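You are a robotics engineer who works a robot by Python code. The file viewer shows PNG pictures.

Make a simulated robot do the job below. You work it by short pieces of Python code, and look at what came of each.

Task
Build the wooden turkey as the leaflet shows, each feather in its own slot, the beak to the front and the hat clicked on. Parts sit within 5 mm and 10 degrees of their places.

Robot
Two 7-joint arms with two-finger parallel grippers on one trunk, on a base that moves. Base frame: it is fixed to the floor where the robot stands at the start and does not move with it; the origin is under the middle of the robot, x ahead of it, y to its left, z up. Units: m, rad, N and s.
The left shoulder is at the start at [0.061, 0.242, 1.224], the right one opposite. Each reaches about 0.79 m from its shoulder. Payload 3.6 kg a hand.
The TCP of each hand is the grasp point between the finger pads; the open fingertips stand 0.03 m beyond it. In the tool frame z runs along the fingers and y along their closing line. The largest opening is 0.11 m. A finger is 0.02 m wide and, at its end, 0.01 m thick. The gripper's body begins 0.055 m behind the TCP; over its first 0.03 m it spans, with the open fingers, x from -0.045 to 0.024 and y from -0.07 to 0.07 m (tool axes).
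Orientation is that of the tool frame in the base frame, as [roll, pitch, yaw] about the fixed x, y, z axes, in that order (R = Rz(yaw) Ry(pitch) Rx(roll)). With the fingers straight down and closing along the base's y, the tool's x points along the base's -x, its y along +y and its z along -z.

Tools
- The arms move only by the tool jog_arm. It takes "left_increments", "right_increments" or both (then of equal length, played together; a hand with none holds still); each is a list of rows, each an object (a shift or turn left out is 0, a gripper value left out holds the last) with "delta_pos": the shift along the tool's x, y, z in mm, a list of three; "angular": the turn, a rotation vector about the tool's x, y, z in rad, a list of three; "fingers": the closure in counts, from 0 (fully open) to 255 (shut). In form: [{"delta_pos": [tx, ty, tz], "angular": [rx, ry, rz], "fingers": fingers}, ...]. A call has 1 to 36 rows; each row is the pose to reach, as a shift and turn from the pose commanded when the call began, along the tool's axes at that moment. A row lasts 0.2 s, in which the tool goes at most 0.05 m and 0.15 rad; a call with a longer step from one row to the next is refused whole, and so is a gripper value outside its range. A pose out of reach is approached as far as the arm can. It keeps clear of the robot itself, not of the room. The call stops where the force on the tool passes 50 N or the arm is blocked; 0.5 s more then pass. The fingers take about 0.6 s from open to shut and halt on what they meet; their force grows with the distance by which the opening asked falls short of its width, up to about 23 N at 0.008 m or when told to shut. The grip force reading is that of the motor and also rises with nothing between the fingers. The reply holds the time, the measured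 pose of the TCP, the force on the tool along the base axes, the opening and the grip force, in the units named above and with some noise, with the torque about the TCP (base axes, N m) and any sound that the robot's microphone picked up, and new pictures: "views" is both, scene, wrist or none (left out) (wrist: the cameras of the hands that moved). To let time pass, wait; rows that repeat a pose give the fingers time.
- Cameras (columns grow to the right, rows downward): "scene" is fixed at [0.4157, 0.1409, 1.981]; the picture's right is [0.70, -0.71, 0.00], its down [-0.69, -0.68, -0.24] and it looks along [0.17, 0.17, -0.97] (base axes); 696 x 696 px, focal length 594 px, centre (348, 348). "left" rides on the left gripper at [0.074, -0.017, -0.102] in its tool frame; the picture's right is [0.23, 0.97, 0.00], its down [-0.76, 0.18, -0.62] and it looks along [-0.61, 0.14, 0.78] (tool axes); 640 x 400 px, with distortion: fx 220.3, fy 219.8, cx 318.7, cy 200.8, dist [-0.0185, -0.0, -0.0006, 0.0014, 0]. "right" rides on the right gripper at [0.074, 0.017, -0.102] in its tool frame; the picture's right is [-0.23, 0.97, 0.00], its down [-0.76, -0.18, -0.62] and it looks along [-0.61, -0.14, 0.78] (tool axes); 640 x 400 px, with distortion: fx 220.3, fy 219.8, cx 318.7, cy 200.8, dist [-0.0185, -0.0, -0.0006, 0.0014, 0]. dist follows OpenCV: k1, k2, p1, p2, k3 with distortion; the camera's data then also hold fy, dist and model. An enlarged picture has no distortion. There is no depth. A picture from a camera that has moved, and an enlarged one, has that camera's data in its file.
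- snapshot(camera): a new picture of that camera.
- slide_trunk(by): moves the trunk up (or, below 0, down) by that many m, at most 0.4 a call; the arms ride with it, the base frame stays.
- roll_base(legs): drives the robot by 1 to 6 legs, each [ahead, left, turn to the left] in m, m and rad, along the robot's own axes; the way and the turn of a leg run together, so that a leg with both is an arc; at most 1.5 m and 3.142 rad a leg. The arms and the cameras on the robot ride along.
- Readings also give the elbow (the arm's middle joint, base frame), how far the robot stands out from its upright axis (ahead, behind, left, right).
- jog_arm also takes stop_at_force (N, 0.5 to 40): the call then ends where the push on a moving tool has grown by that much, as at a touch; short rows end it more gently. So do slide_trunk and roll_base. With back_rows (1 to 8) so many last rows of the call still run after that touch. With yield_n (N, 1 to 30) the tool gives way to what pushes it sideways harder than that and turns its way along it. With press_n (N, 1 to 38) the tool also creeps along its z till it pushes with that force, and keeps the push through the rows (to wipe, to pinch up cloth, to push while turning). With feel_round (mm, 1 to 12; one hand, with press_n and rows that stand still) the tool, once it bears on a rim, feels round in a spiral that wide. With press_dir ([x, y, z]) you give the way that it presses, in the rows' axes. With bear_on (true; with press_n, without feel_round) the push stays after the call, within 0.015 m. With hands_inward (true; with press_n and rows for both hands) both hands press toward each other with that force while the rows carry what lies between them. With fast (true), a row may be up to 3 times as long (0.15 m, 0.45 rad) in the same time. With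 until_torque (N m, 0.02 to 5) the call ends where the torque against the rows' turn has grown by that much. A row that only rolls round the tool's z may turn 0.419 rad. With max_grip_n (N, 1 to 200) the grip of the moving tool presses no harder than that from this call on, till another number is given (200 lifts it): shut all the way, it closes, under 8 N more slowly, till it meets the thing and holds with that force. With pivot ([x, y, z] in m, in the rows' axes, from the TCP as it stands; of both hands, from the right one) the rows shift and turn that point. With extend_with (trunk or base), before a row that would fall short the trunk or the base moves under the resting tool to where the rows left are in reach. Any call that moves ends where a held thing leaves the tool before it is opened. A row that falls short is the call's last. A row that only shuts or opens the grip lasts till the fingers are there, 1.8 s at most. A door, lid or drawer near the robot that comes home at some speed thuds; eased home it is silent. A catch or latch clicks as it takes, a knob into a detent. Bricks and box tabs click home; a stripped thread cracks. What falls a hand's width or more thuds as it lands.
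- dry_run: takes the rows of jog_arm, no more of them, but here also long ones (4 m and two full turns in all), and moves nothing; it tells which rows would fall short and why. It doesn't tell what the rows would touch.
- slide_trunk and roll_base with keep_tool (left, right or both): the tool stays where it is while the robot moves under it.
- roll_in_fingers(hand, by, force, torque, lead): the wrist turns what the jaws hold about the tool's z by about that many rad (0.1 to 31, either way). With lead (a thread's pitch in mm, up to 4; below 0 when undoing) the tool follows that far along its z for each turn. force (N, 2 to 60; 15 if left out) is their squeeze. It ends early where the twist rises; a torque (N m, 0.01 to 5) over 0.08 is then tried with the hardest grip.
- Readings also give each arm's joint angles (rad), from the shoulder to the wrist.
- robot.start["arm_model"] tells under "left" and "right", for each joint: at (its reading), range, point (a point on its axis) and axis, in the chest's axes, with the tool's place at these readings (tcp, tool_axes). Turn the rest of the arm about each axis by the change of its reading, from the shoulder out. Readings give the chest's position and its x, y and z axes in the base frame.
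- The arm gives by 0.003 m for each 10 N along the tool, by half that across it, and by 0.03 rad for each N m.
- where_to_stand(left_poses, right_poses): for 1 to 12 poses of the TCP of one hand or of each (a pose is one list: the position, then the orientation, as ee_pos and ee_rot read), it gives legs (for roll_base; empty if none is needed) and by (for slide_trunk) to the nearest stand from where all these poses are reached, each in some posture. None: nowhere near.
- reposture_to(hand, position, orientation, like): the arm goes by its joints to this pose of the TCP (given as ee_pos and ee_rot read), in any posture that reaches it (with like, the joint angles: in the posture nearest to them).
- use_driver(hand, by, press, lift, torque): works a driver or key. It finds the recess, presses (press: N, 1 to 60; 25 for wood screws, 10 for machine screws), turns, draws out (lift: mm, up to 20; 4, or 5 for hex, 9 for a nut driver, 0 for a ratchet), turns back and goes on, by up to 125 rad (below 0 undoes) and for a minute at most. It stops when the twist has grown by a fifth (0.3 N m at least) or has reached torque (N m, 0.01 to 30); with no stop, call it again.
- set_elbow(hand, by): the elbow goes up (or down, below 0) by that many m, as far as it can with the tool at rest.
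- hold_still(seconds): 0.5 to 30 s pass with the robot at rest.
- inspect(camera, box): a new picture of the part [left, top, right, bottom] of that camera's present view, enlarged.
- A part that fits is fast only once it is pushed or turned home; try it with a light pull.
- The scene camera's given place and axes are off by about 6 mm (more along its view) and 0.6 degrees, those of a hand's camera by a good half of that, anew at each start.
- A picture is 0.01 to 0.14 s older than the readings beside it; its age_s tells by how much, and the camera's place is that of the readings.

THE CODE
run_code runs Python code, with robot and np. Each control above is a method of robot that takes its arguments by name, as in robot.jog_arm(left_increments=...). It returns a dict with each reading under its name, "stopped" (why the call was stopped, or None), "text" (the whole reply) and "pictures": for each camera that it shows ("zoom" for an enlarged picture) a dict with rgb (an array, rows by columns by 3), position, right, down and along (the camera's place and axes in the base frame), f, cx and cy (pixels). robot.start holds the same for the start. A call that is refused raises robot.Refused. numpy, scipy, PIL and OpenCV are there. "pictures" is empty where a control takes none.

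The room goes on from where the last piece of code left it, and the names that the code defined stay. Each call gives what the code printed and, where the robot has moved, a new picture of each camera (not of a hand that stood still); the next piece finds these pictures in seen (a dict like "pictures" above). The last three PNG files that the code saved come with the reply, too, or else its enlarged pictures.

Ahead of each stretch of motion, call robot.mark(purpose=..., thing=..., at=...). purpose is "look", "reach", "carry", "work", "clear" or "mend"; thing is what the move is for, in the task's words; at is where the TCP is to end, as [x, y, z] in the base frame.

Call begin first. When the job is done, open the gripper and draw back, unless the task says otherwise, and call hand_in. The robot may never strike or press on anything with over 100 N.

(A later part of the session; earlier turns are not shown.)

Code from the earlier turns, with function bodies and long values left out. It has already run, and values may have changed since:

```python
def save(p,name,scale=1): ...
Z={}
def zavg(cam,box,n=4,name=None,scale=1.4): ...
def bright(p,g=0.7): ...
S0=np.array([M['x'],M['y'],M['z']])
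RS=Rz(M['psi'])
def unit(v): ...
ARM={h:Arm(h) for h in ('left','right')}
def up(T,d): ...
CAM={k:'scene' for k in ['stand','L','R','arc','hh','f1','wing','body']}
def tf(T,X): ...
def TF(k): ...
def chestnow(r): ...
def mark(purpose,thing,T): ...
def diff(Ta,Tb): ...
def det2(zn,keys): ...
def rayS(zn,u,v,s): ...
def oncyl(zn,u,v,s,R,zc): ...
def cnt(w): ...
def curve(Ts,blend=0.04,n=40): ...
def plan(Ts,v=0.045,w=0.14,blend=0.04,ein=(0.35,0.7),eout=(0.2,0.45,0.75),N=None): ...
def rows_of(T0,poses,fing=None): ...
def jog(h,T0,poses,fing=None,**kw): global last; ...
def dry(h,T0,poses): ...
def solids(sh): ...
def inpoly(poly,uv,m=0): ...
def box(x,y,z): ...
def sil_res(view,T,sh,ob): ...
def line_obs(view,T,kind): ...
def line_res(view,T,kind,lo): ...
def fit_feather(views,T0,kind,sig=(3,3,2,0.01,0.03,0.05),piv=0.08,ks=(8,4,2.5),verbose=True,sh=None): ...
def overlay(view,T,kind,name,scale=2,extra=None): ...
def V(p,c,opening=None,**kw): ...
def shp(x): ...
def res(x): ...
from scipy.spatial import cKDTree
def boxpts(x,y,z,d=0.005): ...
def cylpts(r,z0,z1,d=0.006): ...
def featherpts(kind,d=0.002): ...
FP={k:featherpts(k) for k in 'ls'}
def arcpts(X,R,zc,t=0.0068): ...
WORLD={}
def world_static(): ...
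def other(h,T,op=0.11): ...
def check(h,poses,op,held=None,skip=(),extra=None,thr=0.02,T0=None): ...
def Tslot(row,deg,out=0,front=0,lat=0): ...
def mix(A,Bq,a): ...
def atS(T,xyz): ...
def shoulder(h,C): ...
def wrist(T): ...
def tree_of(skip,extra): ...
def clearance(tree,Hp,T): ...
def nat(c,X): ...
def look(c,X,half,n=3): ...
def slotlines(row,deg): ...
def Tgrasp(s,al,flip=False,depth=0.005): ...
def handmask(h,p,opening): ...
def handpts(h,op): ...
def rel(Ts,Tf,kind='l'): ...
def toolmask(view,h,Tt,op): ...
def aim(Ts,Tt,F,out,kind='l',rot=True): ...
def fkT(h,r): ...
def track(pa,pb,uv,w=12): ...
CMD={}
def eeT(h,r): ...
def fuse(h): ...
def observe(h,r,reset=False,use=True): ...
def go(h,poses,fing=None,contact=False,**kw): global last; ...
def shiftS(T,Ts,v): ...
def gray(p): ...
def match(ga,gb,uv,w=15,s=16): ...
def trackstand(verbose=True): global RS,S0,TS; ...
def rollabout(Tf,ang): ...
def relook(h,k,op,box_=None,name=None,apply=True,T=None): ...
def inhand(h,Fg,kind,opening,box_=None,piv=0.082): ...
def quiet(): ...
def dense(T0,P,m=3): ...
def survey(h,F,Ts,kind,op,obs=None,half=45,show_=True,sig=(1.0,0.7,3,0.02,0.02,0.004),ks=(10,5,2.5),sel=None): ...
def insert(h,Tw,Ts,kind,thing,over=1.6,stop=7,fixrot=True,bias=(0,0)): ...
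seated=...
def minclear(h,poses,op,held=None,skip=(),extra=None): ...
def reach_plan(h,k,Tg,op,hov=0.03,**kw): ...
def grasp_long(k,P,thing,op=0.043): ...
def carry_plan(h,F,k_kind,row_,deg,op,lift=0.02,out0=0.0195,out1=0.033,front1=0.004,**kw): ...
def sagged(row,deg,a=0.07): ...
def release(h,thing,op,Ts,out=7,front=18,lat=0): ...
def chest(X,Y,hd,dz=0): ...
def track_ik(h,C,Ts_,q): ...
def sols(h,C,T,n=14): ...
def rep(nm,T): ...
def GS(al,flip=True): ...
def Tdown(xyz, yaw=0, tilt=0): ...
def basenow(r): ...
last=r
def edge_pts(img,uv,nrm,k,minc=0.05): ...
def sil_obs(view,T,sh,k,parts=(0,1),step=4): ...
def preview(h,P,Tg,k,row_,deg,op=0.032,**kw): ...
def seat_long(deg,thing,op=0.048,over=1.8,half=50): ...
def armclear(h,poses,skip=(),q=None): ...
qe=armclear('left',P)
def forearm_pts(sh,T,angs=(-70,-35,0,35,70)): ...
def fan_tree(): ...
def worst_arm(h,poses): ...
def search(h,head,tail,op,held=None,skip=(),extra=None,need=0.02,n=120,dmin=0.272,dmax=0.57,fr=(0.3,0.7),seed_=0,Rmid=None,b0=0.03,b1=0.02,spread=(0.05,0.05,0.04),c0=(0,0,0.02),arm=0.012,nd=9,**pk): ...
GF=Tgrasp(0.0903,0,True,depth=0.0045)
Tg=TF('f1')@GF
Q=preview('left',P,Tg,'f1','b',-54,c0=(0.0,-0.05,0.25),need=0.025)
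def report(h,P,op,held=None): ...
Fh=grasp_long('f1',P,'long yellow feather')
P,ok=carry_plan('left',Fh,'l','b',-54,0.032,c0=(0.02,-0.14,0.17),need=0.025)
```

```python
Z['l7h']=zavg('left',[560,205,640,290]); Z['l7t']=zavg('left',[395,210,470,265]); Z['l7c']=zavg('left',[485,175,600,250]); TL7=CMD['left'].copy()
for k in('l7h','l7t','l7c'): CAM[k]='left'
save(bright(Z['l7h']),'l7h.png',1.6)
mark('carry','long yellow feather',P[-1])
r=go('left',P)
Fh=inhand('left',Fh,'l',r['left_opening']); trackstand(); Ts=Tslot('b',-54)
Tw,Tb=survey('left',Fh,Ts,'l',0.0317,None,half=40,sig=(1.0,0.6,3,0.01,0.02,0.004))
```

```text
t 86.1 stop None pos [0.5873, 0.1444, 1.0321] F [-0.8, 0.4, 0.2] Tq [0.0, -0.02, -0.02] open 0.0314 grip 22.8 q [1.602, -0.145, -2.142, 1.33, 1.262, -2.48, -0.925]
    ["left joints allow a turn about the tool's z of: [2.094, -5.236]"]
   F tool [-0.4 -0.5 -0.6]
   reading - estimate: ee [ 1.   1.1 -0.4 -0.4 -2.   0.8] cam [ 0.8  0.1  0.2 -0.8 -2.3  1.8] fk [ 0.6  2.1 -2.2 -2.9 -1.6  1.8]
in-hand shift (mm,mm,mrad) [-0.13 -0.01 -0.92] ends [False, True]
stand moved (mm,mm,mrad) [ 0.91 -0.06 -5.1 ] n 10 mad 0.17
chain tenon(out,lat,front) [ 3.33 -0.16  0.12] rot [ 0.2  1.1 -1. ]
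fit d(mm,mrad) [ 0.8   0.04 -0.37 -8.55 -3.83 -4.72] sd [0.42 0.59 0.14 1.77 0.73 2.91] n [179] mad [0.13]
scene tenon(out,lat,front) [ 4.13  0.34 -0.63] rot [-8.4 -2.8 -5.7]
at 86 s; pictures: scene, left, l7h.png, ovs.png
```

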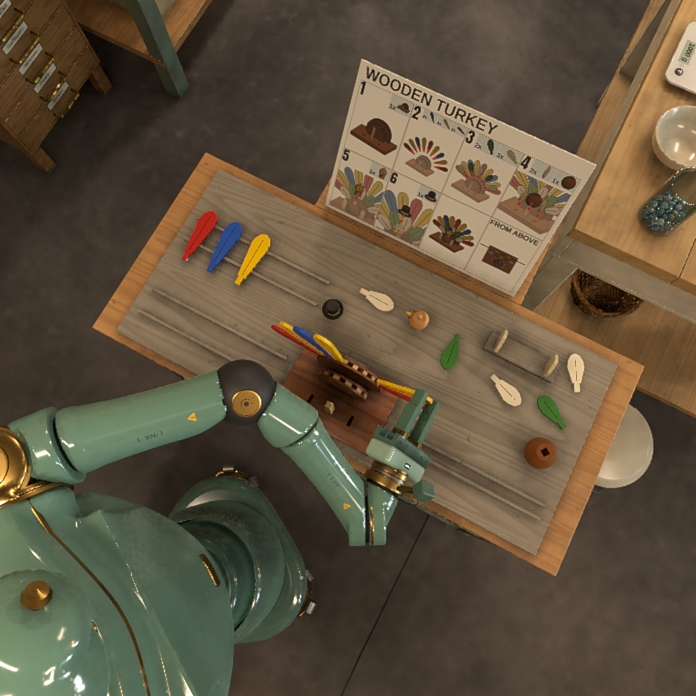

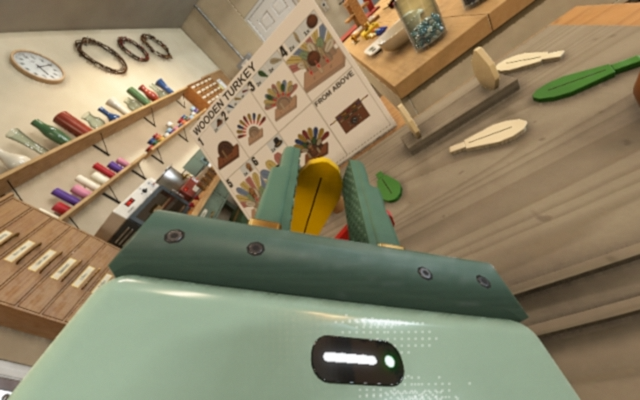

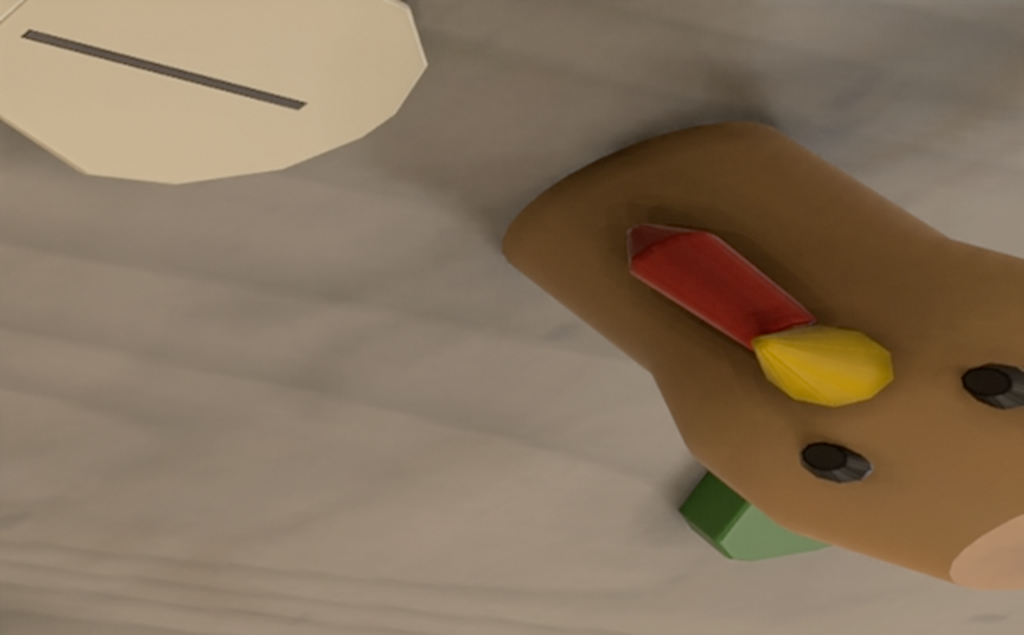

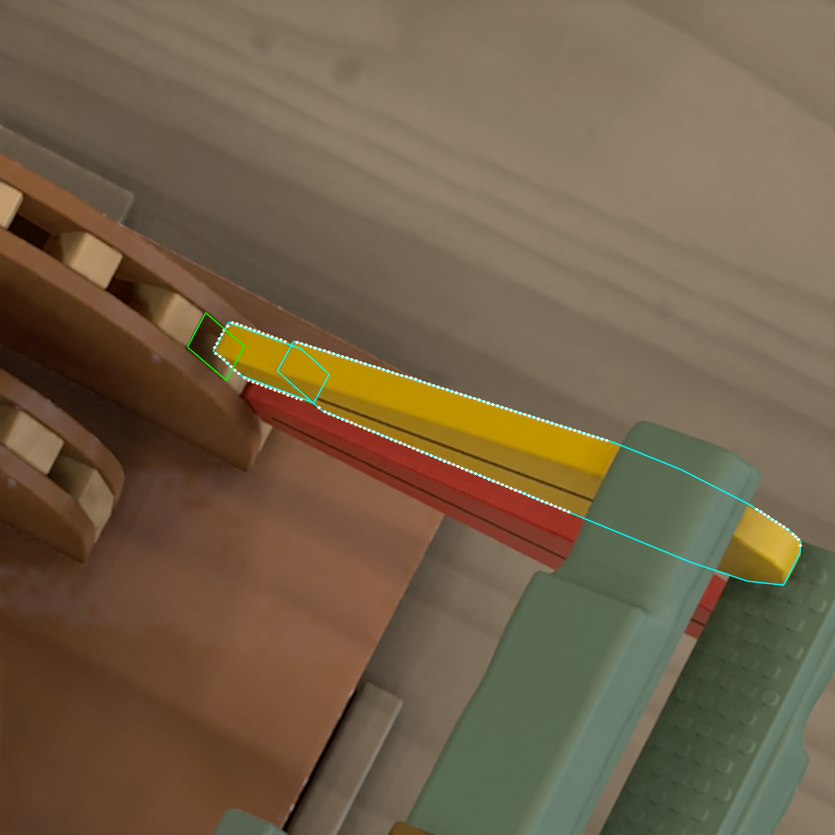

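```python
Z['l8w']=zavg('left',[385,35,575,165]); CAM['l8w']='left'; TL8=CMD['left'].copy(); save(bright(Z['l8w']),'l8w.png',2)
if seat_long(-54,'long yellow feather',over=2.0):
    GF=Tgrasp(0.0898,0,True,depth=0.0045); Tg=up(TF('f3')@GF,0.001)
    P,ok=reach_plan('left','f3',Tg,0.048,c0=(-0.15,0.13,0.12),need=0.022,n=140); report('left',P,0.046)
```

```text
dry 3 every row is in reach
t 88.0 stop None pos [0.5815, 0.16, 1.0187] F [-0.4, -3.0, 2.1] Tq [0.0, -0.03, -0.03] open 0.0314 grip 23.1 q [1.569, -0.105, -2.15, 1.375, 1.281, -2.564, -0.838]
    ["left joints allow a turn about the tool's z of: [2.269, -5.236]"]
   F tool [ 3.5 -0.  -1.3]
   reading - estimate: ee [ 2.3  2.3 -1.1  3.4  3.1  5.5] cam [1.2 0.5 1.1 5.1 0.2 4. ] fk [ 1.6  2.3 -1.8  5.2  3.7  6.6]
   shoulder from rim (reading) [-0.7 -0.8 -0.1]
axial force 3.5
t 90.2 stop None pos [0.5658, 0.1533, 1.0233] F [-0.4, 0.0, -0.3] Tq [0.04, 0.02, -0.04] open 0.0475 grip 0.0 q [1.546, -0.117, -2.105, 1.396, 1.356, -2.693, -0.764]
    ["left joints allow a turn about the tool's z of: [2.269, -5.236]"]
   F tool [-0.3  0.2 -0.4]
   reading - estimate: ee [-0.4 -0.4 -0.2  3.9  1.6  5. ] cam [-1.  -0.7  1.2  5.1  1.4  4.3] fk [-0.3  1.4 -1.7  3.1  0.9  4.9]
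stand moved (mm,mm,mrad) [ 0.97  0.59 -1.12] n 12 mad 0.12
fit d(mm,mrad) [ -0.08  -0.02   0.21  -4.47  -0.13 -15.83] sd [ 0.75  0.3   0.08  1.9   3.09 15.1 ] n [145] mad [0.09]
b -54 tenon(out,lat,front) [-16.13   0.59   0.21] rot [ -4.5  -0.  -75.8]
search cost 0.609 [-0.181  0.021  0.063  0.525] L 0.594 wrist 0.275..0.537 cl 0.014
clear(36 rows) 33:fing-f4 6 | 34:fing-f4 5,fing-table 11 | 35:fing-rails 4,fing-table 6
dry 18 every row is in reach
[[0.003, -0.117, 0.114], [-0.016, -0.055, 0.121], [-0.039, 0.017, 0.129], [-0.039, 0.089, 0.129], [-0.008, 0.159, 0.118], [0.049, 0.219, 0.099], [0.114, 0.269, 0.076], [0.18, 0.318, 0.054], [0.206, 0.338, 0.023]]
hand [12, 14, 15, 18, 20, 23, 27, 30, 30, 30, 30, 30, 28, 24, 24, 25, 30, 30, 30, 30, 30, 30, 30, 30, 30, 30, 30, 28, 21, 16, 17, 24, 30, 30, 30, 30, 30, 30, 30, 30, 30, 30, 30, 30, 30, 27, 24, 21, 15, 10, 7, 6, 5, 4]
worst arm 78.0
at 90 s; pictures: scene, left, l8w.png, seat0.png
```

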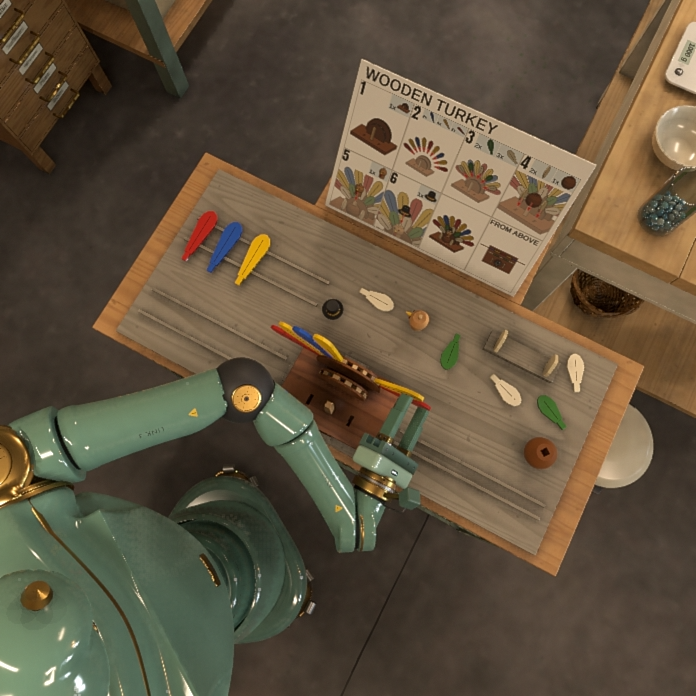

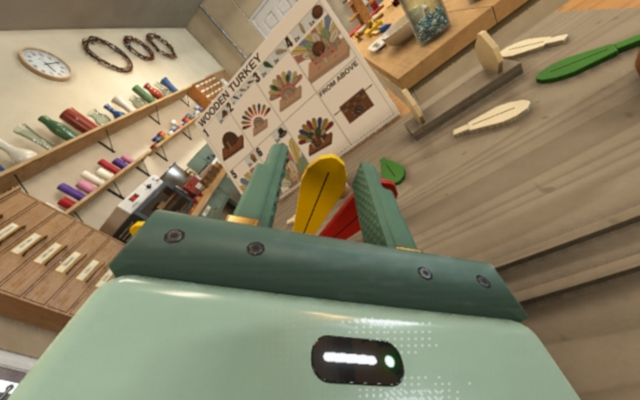

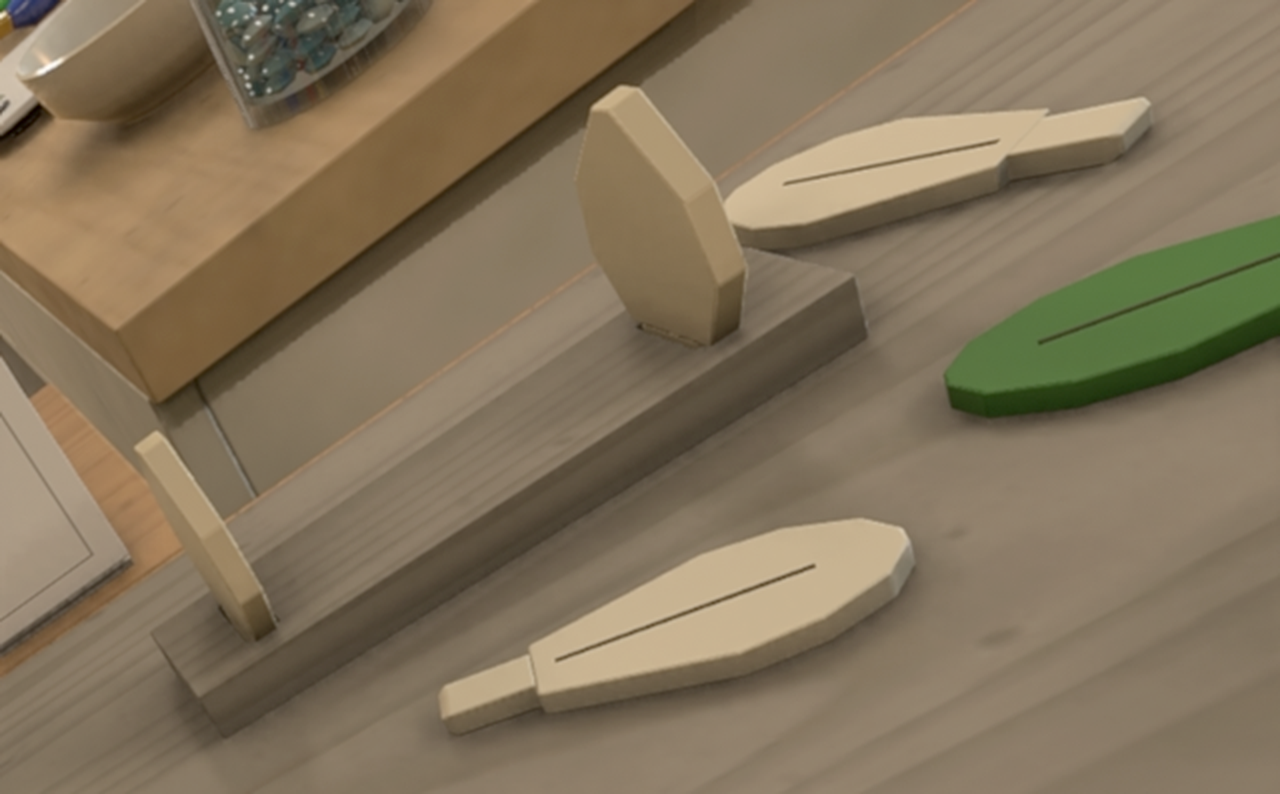

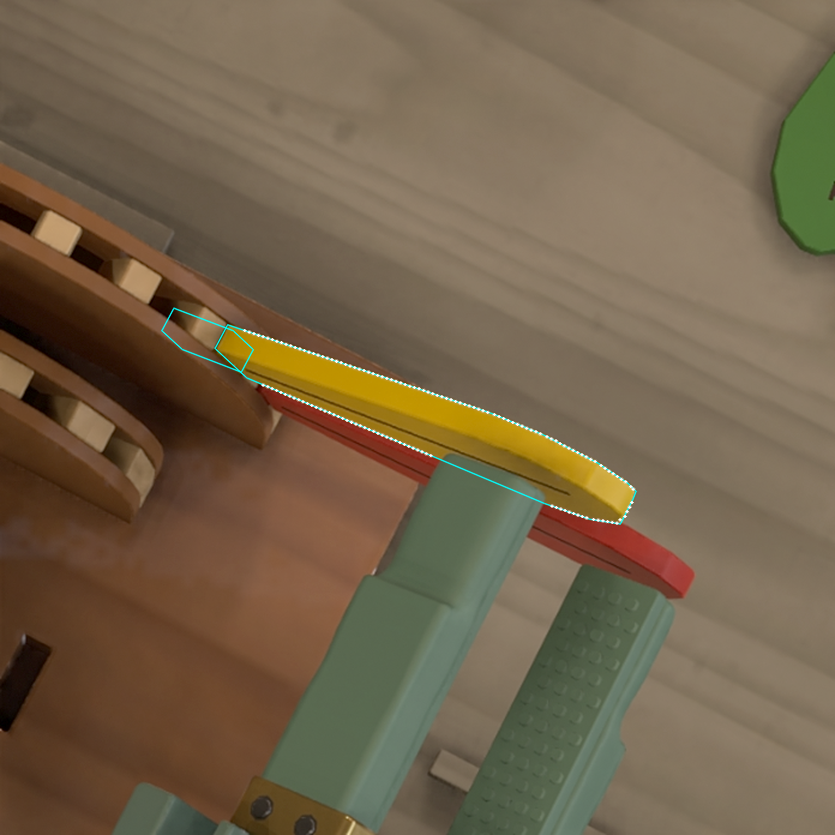

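```python
Fh=grasp_long('f3',P,'long blue feather'); trackstand()
P,ok=carry_plan('left',Fh,'l','b',-36,0.032,c0=(0.02,-0.14,0.17),need=0.025); report('left',P,0.032,tf(Fh,FP['l'])); quiet()
```

```text
t 94.2 stop None pos [0.6163, 0.6585, 0.9264] F [-0.3, -0.4, -0.4] Tq [0.0, 0.01, 0.0] open 0.0435 grip 0.1 q [1.52, 1.11, -1.686, 1.129, 2.072, -1.546, -2.159]
    ["left joints allow a turn about the tool's z of: [0.873, -5.411]"]
   F tool [-0.4  0.3  0.4]
   reading - estimate: ee [-1.4 -0.7 -0.4 -0.8 -0.2  2.2] cam [-0.3 -1.6  0.5  0.6  2.2  1.3] fk [-1.1 -0.6 -1.  -1.4  1.1  0.8]
fit d(mm,mrad) [ 0.15 -1.16 -0.26 -0.81 -0.04  2.81] sd [0.1  0.04 0.18 2.45 1.93 1.58] n [143] mad [0.32]
to grasp [ 0.7  1.3  1.4 -1.  -0.2 -1.9]
t 95.1 stop None pos [0.6172, 0.6565, 0.9249] F [0.1, -0.3, 1.0] Tq [0.02, 0.02, -0.03] open 0.0315 grip 22.9 q [1.517, 1.101, -1.686, 1.121, 2.072, -1.546, -2.161]
    ["left joints allow a turn about the tool's z of: [0.873, -5.411]"]
   F tool [ 0.   0.3 -1. ]
   reading - estimate: ee [-1.6  0.2 -0.1 -0.4 -0.   4. ] cam [-0.3  0.7 -1.3 -0.1 -1.7  3.2] fk [-1.1  0.4 -0.7  0.8 -0.5  5.9]
in-hand shift (mm,mm,mrad) [-1.12 -0.19 -1.1 ] ends [False, True]
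stand moved (mm,mm,mrad) [ 0.96  0.67 -3.09] n 14 mad 0.17
search cost 0.587 [ 0.04  -0.125  0.179  0.499] L 0.587 wrist 0.445..0.537 cl 0.013
clear(36 rows) 0:fing-rails 7,fing-table 13,held-rails 7 | 33:held-in-54 12 | 34:held-arcb 8 | 35:held-arcb 3
dry 18 every row is in reach
[[0.205, 0.336, 0.029], [0.196, 0.279, 0.076], [0.186, 0.207, 0.126], [0.175, 0.136, 0.176], [0.158, 0.061, 0.22], [0.129, -0.011, 0.243], [0.091, -0.059, 0.229], [0.047, -0.091, 0.193], [0.023, -0.108, 0.167]]
hand [5, 10, 14, 17, 21, 28, 30, 30, 30, 30, 30, 30, 30, 30, 30, 30, 30, 30, 30, 30, 30, 30, 30, 30, 30, 30, 30, 30, 30, 30, 30, 28, 28, 27, 28, 30, 30, 30, 30, 30, 30, 30, 30, 26, 23, 21, 19, 18, 16, 14, 12, 9, 6, 3]
worst arm 61.0
at 95 s; pictures: scene, left, _.png
```

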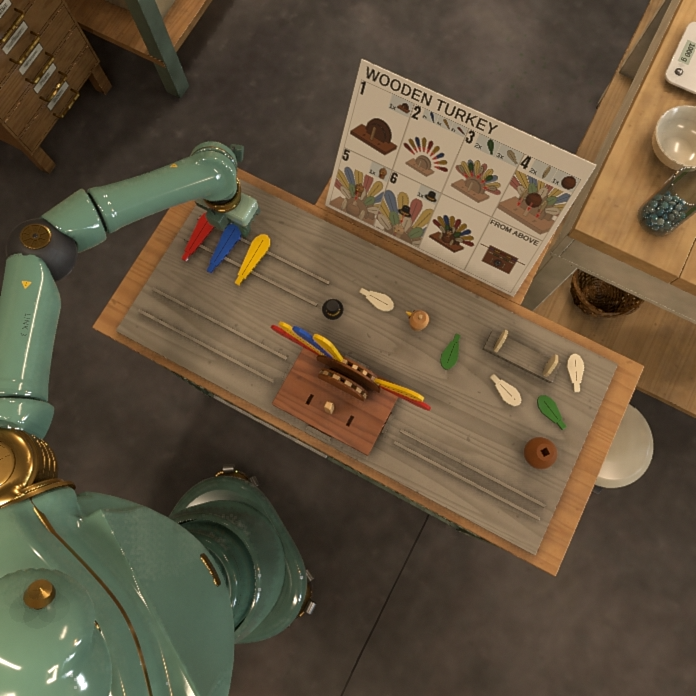

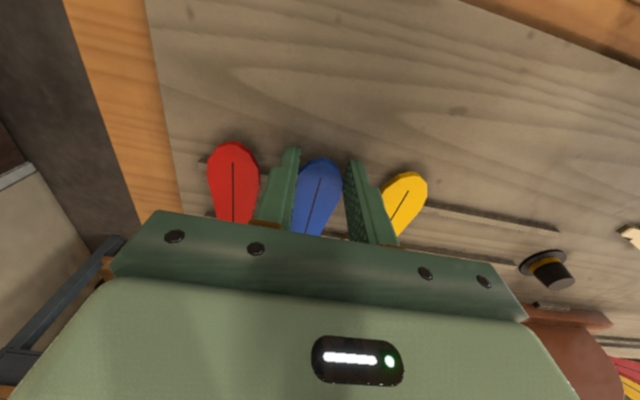

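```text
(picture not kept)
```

```python
mark('carry','long blue feather',P[-1])
r=go('left',P)
Fh=inhand('left',Fh,'l',r['left_opening']); trackstand(); Ts=Tslot('b',-36)
Tw,Tb=survey('left',Fh,Ts,'l',0.0317,None,half=36,sig=(1.0,0.6,3,0.01,0.02,0.004))
```

```text
t 99.3 stop None pos [0.574, 0.1827, 1.0715] F [-0.1, -0.1, -1.0] Tq [0.01, -0.01, -0.01] open 0.0314 grip 22.5 q [1.848, -0.101, -2.271, 1.606, 1.569, -2.555, -0.384]
    ["left joints allow a turn about the tool's z of: [2.618, -5.061]"]
   F tool [-0.8  0.6 -0.1]
   reading - estimate: ee [ 0.3  0.4 -1.8  2.6 -2.8 -3.1] cam [-0.4 -0.5 -0.1  2.4 -3.3 -3.3] fk [ 1.   0.4 -1.3  0.5 -1.8 -2.9]
in-hand shift (mm,mm,mrad) [-0.    0.02  0.92] ends [False, False]
stand moved (mm,mm,mrad) [ 0.9   0.6  -1.67] n 8 mad 0.12
chain tenon(out,lat,front) [ 3.32 -0.01  0.12] rot [-1.  -1.1  1.3]
fit d(mm,mrad) [-0.22  0.05 -0.22  4.51  1.25  2.53] sd [0.66 0.48 0.17 1.75 0.55 1.67] n [146] mad [0.16]
scene tenon(out,lat,front) [ 3.1  -0.21  0.02] rot [3.5 0.2 3.8]
at 99 s; pictures: scene, left, ovs.png
```

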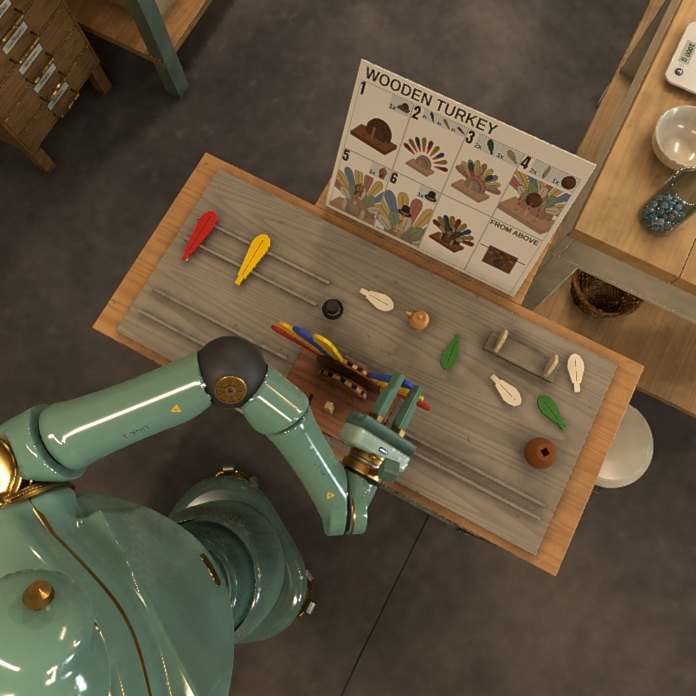

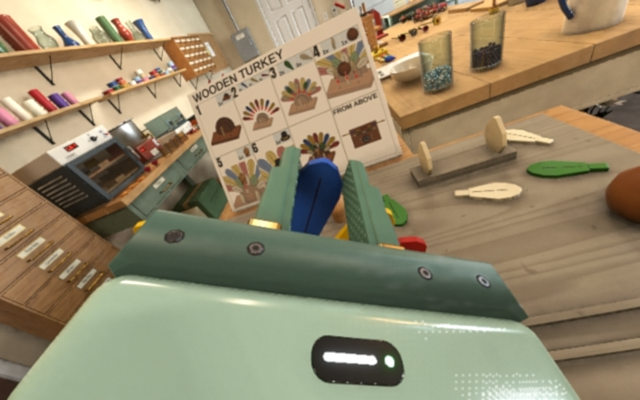

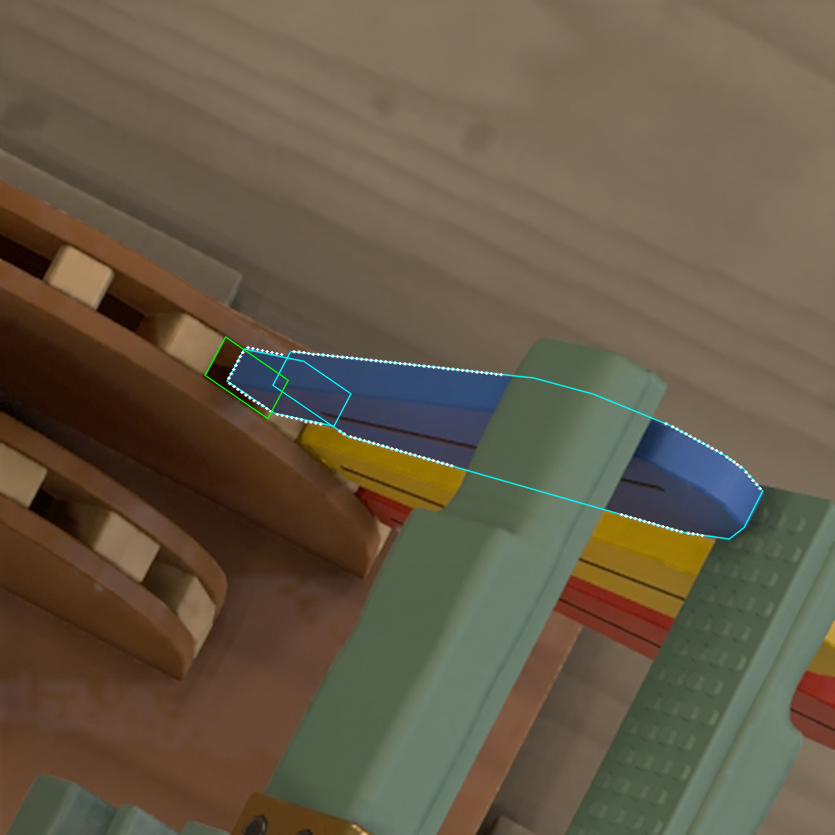

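```python
Z['l9b']=zavg('left',[560,150,640,240]); Z['l9w']=zavg('left',[400,105,620,215]); CAM['l9b']=CAM['l9w']='left'; TL9=CMD['left'].copy()
Z['l9leaf']=zavg('left',[300,20,390,100]); save(bright(Z['l9leaf'],0.9),'leaf4.png',2)
if seat_long(-36,'long blue feather',over=2.0,half=42):
    Tg=up(TF('f2')@GF,0.0005)
    P,ok=reach_plan('left','f2',Tg,0.048,c0=(-0.15,0.05,0.1),need=0.024,n=140); report('left',P,0.046)
```

```text
dry 3 every row is in reach
t 101.2 stop None pos [0.5715, 0.1951, 1.0546] F [0.3, -1.2, 0.5] Tq [-0.11, -0.07, -0.04] open 0.0314 grip 23.2 q [1.829, -0.087, -2.309, 1.637, 1.564, -2.564, -0.332]
    ["left joints allow a turn about the tool's z of: [2.618, -3.316]"]
   F tool [ 1.1  0.7 -0.1]
   reading - estimate: ee [ 0.9 -0.  -0.6 -4.4  1.7 -1.9] cam [ 0.5  0.   1.7 -5.3  0.6 -2.8] fk [ 2.2  0.  -0.2 -3.3  2.2 -3.1]
   shoulder from rim (reading) [-1.7 -0.3 -0.7]
axial force 1.1
stand moved (mm,mm,mrad) [ 1.01  0.9  -0.31] n 7 mad 0.14
chain tenon(out,lat,front) [-18.36  -0.29   0.15] rot [-1.1 -0.8 -0. ]
fit d(mm,mrad) [ 0.63 -0.58 -0.53 -5.87  4.42  0.55] sd [1.17 0.84 0.29 2.69 1.51 3.72] n [89] mad [0.06]
scene tenon(out,lat,front) [-17.73  -0.93   0.06] rot [-7.   3.6  0.5]
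at 101 s; pictures: scene, left, leaf4.png, ovs.png
```

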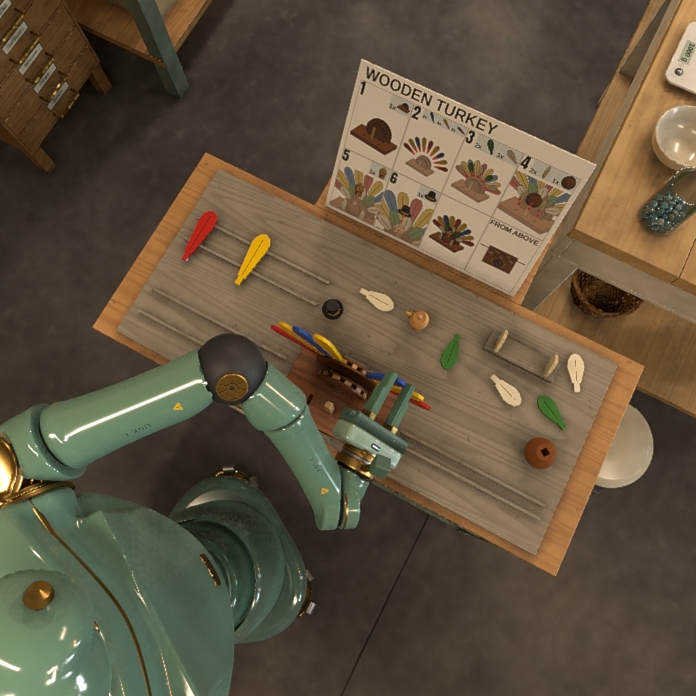

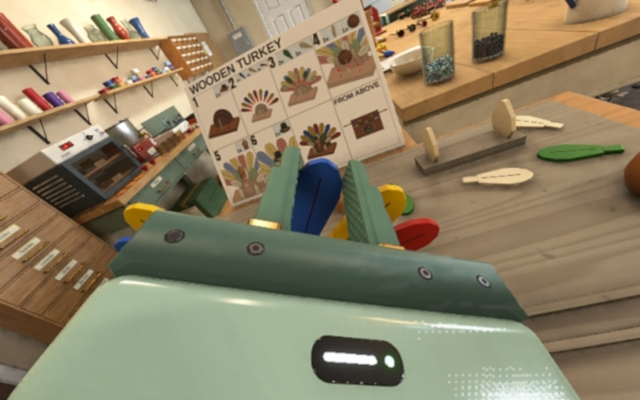

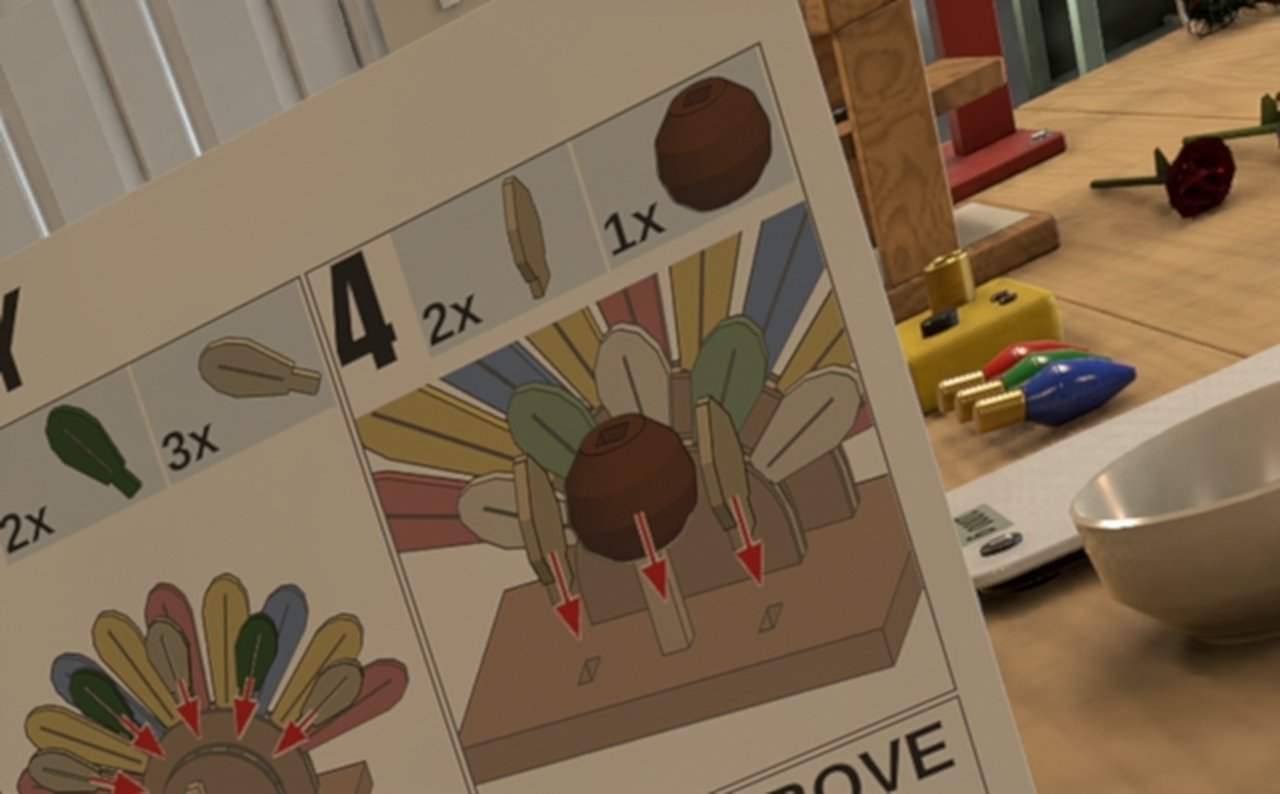

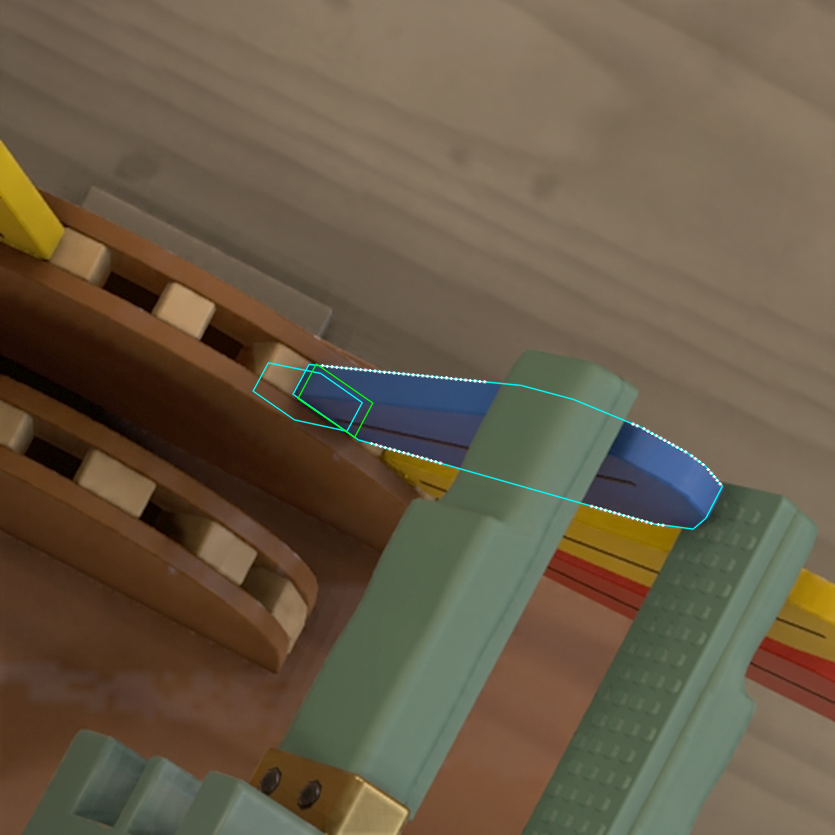

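```python
Ts=Tslot('b',-36); release('left','long blue feather',0.048,Ts); trackstand()
Tin=seated('b',-36,None,True,half=42); WORLD['in-36']=tf(Tin,FP['l'])
Tg=up(TF('f2')@GF,0.0005)
P,ok=reach_plan('left','f2',Tg,0.048,c0=(-0.15,0.05,0.1),need=0.024,n=140); report('left',P,0.046)
```

```text
t 102.7 stop None pos [0.5555, 0.1871, 1.0595] F [-0.7, 0.1, 0.3] Tq [0.03, -0.02, 0.01] open 0.0475 grip 0.0 q [1.861, -0.145, -2.321, 1.653, 1.693, -2.627, -0.244]
    ["left joints allow a turn about the tool's z of: [2.793, -3.316]"]
   F tool [ 0.1 -0.4 -0.6]
   reading - estimate: ee [-0.5 -0.4 -0.2  1.6  2.9  1.9] cam [ 0.6 -0.4  0.3  1.2  2.3  1.5] fk [ 1.6  0.5 -1.1  2.4  3.3  0.7]
stand moved (mm,mm,mrad) [ 0.99  0.98 -1.16] n 9 mad 0.19
fit d(mm,mrad) [ 0.27 -0.12  0.41  3.19 -2.   -7.62] sd [0.83 0.35 0.12 1.63 2.24 7.31] n [138] mad [0.08]
b -36 tenon(out,lat,front) [-15.8    0.41   0.39] rot [  3.1  -2.1 -67.6]
search cost 0.568 [-0.168  0.077  0.047  0.545] L 0.531 wrist 0.254..0.538 cl 0.015
clear(32 rows) 29:fing-rails 11 | 30:fing-rails 8,fing-table 10 | 31:fing-rails 7,fing-table 6
dry 16 every row is in reach
[[0.004, -0.081, 0.148], [-0.014, -0.013, 0.147], [-0.032, 0.067, 0.145], [-0.024, 0.137, 0.135], [0.023, 0.194, 0.114], [0.098, 0.231, 0.085], [0.177, 0.263, 0.056], [0.209, 0.276, 0.023]]
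hand [12, 13, 14, 16, 19, 21, 25, 30, 30, 30, 30, 30, 30, 30, 30, 30, 30, 30, 30, 30, 30, 30, 30, 30, 26, 23, 20, 19, 23, 30, 30, 30, 30, 30, 30, 30, 30, 30, 30, 30, 25, 21, 15, 10, 7, 7, 7, 7]
worst arm 63.0
at 103 s; pictures: scene, left, seat0.png
```

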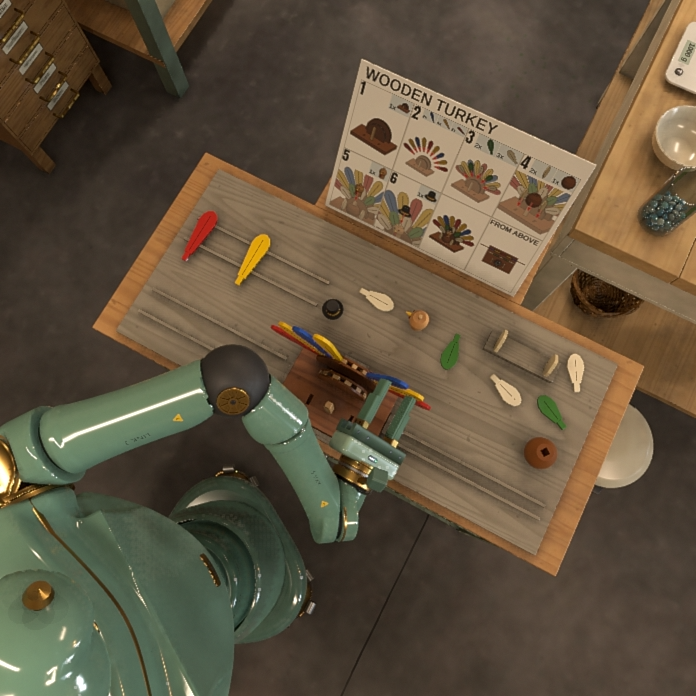

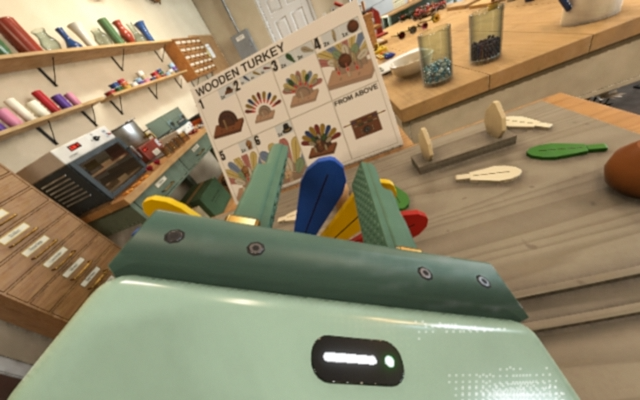

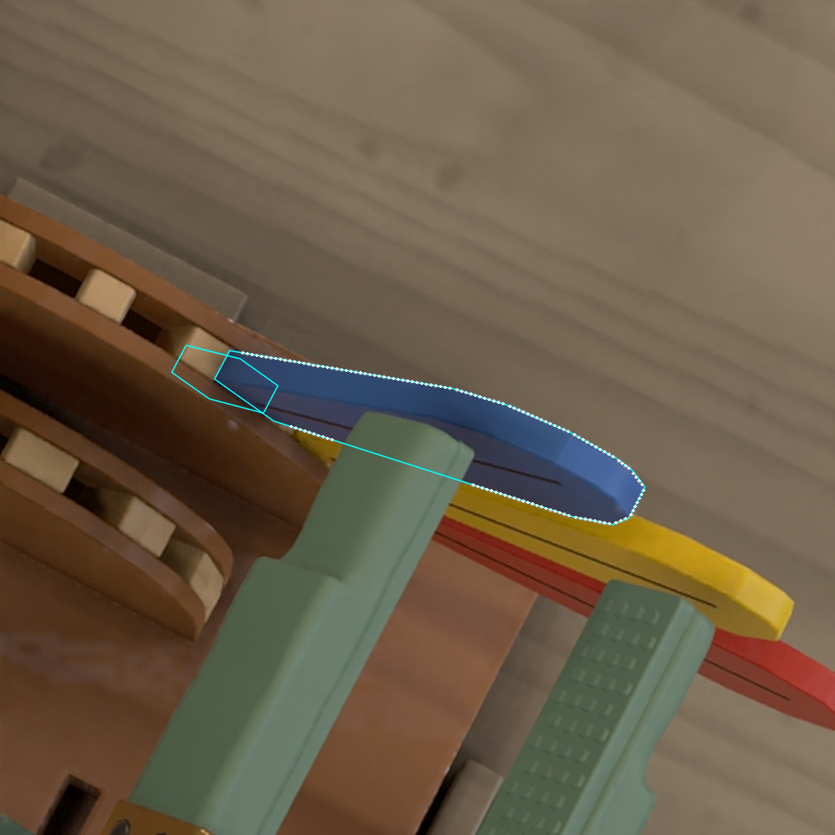

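```python
def grasp_long(k,P,thing,op=0.043):
    mark('reach',thing,P[-1]); r=go('left',P,{0:cnt(op)})
    Tf=relook('left',k,op,box_=[225,135,415,255]); Tg=Tf@GF; d=diff(CMD['left'],Tg); print('to grasp',d)
    if np.abs(d[:3]).max()>4: print('large offset'); return None
    if np.abs(d[:3]).max()>1.5: r=go('left',[Tg,Tg],{1:255})
    else: r=go('left',[CMD['left'].copy()],{0:255})
    del WORLD[k]
    return inhand('left',np.linalg.inv(CMD['left'])@Tf,'l',r['left_opening'])
Fh=grasp_long('f2',P,'long yellow feather'); trackstand()
P,ok=carry_plan('left',Fh,'l','b',-18,0.032,c0=(0.02,-0.12,0.19),need=0.025); report('left',P,0.032,tf(Fh,FP['l'])); quiet()
```

```text
t 107.1 stop None pos [0.64, 0.5985, 0.9265] F [-0.5, 0.5, 0.1] Tq [0.01, 0.01, -0.01] open 0.0436 grip 0.1 q [1.553, 0.967, -1.747, 1.089, 2.084, -1.529, -2.061]
    ["left joints allow a turn about the tool's z of: [0.873, -5.236]"]
   F tool [-0.3 -0.6 -0.1]
   reading - estimate: ee [ 0.2  1.1 -0.7  0.2 -0.3 -1.3] cam [ 0.9  1.4 -1.   2.   0.9 -1.4] fk [-0.8  1.8 -1.2  0.8 -0.2 -1.8]
fit d(mm,mrad) [-0.93  0.97  0.67  0.03 -0.71 -1.57] sd [0.11 0.04 0.18 1.95 2.25 1.11] n [139] mad [0.27]
to grasp [-0.9 -1.1  0.2 -0.4  0.4  1.6]
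t 107.6 stop None pos [0.6405, 0.5987, 0.9268] F [0.3, -0.2, -0.3] Tq [0.01, 0.0, -0.02] open 0.0312 grip 22.7 q [1.553, 0.965, -1.745, 1.084, 2.084, -1.531, -2.061]
    ["left joints allow a turn about the tool's z of: [0.873, -5.236]"]
   F tool [0.2 0.3 0.3]
   reading - estimate: ee [ 0.6  1.1 -0.8  0.  -0.8 -2.5] cam [ 0.7  0.6 -1.3  2.1 -2.9 -1.7] fk [-0.1  1.5 -1.5  0.9  0.5 -4. ]
in-hand shift (mm,mm,mrad) [ -0.68  -1.52 -25.23] ends [False, True]
stand moved (mm,mm,mrad) [ 1.01  0.97 -1.  ] n 13 mad 0.1
search cost 0.484 [ 0.038 -0.112  0.143  0.481] L 0.483 wrist 0.404..0.541 cl 0.013
clear(34 rows) 0:fing-rails 10,held-rails 8 | 31:held-in-36 12 | 32:held-arcb 8 | 33:held-arcb 3
dry 17 every row is in reach
[[0.209, 0.274, 0.03], [0.198, 0.222, 0.078], [0.185, 0.156, 0.131], [0.17, 0.09, 0.183], [0.144, 0.025, 0.224], [0.109, -0.018, 0.236], [0.068, -0.039, 0.22], [0.031, -0.054, 0.203], [0.026, -0.054, 0.186]]
hand [6, 10, 15, 21, 27, 30, 30, 30, 30, 30, 30, 30, 30, 30, 30, 30, 30, 30, 30, 30, 30, 30, 30, 30, 30, 30, 29, 27, 26, 25, 24, 24, 25, 25, 26, 27, 27, 27, 27, 28, 25, 23, 21, 19, 17, 15, 13, 12, 9, 6, 3]
worst arm 52.0
at 108 s; pictures: scene, left, _.png
```

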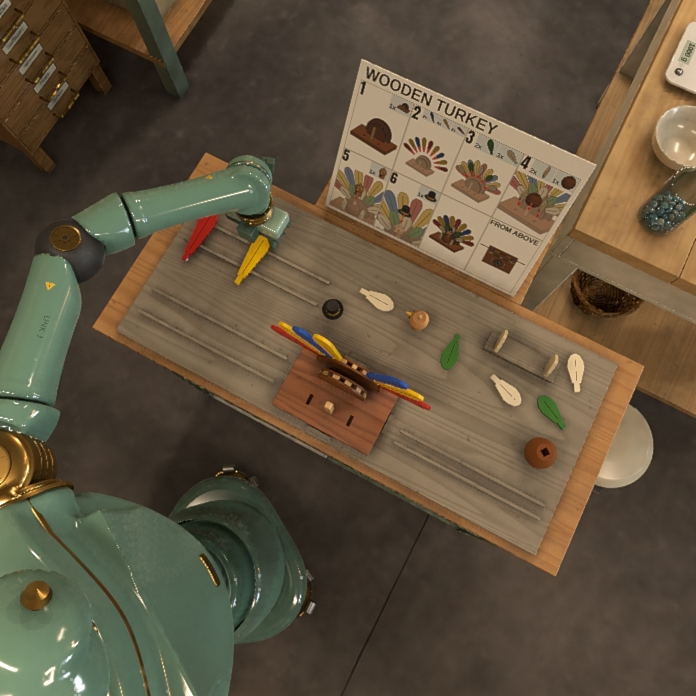

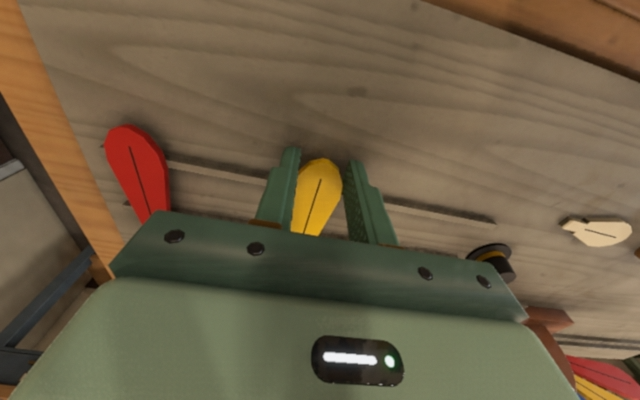

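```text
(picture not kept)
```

```python
mark('carry','long yellow feather',P[-1])
r=go('left',P)
Fh=inhand('left',Fh,'l',r['left_opening']); trackstand(); Ts=Tslot('b',-18)
Tw,Tb=survey('left',Fh,Ts,'l',0.0317,None,half=30,sig=(1.0,0.7,3,0.01,0.02,0.004))
```

```text
t 111.6 stop None pos [0.5608, 0.2313, 1.0973] F [0.0, 0.0, -0.3] Tq [0.0, 0.01, -0.01] open 0.0311 grip 23.3 q [2.037, -0.056, -2.375, 1.848, 1.695, -2.527, 0.096]
    ["left joints allow a turn about the tool's z of: [3.142, -2.967]"]
   F tool [-0.3  0.1 -0. ]
   reading - estimate: ee [-0.2 -0.7 -0.2 -1.  -0.3  1.2] cam [-0.   1.   0.9 -3.6 -2.9  2.7] fk [ 1.4 -0.6  0.8 -1.2  0.4  0.7]
in-hand shift (mm,mm,mrad) [-0.18  0.01  0.37] ends [False, True]
stand moved (mm,mm,mrad) [ 0.92  0.92 -0.37] n 6 mad 0.14
chain tenon(out,lat,front) [ 3.36 -0.12  0.1 ] rot [-1.2  0.4  0.3]
fit d(mm,mrad) [ 0.23 -0.51 -0.78  0.22  2.63 -0.81] sd [1.04 0.31 0.23 2.56 2.07 3.96] n [98] mad [0.15]
scene tenon(out,lat,front) [ 3.58 -0.55 -0.43] rot [-1.   3.1 -0.5]
at 112 s; pictures: scene, left, ovs.png
```

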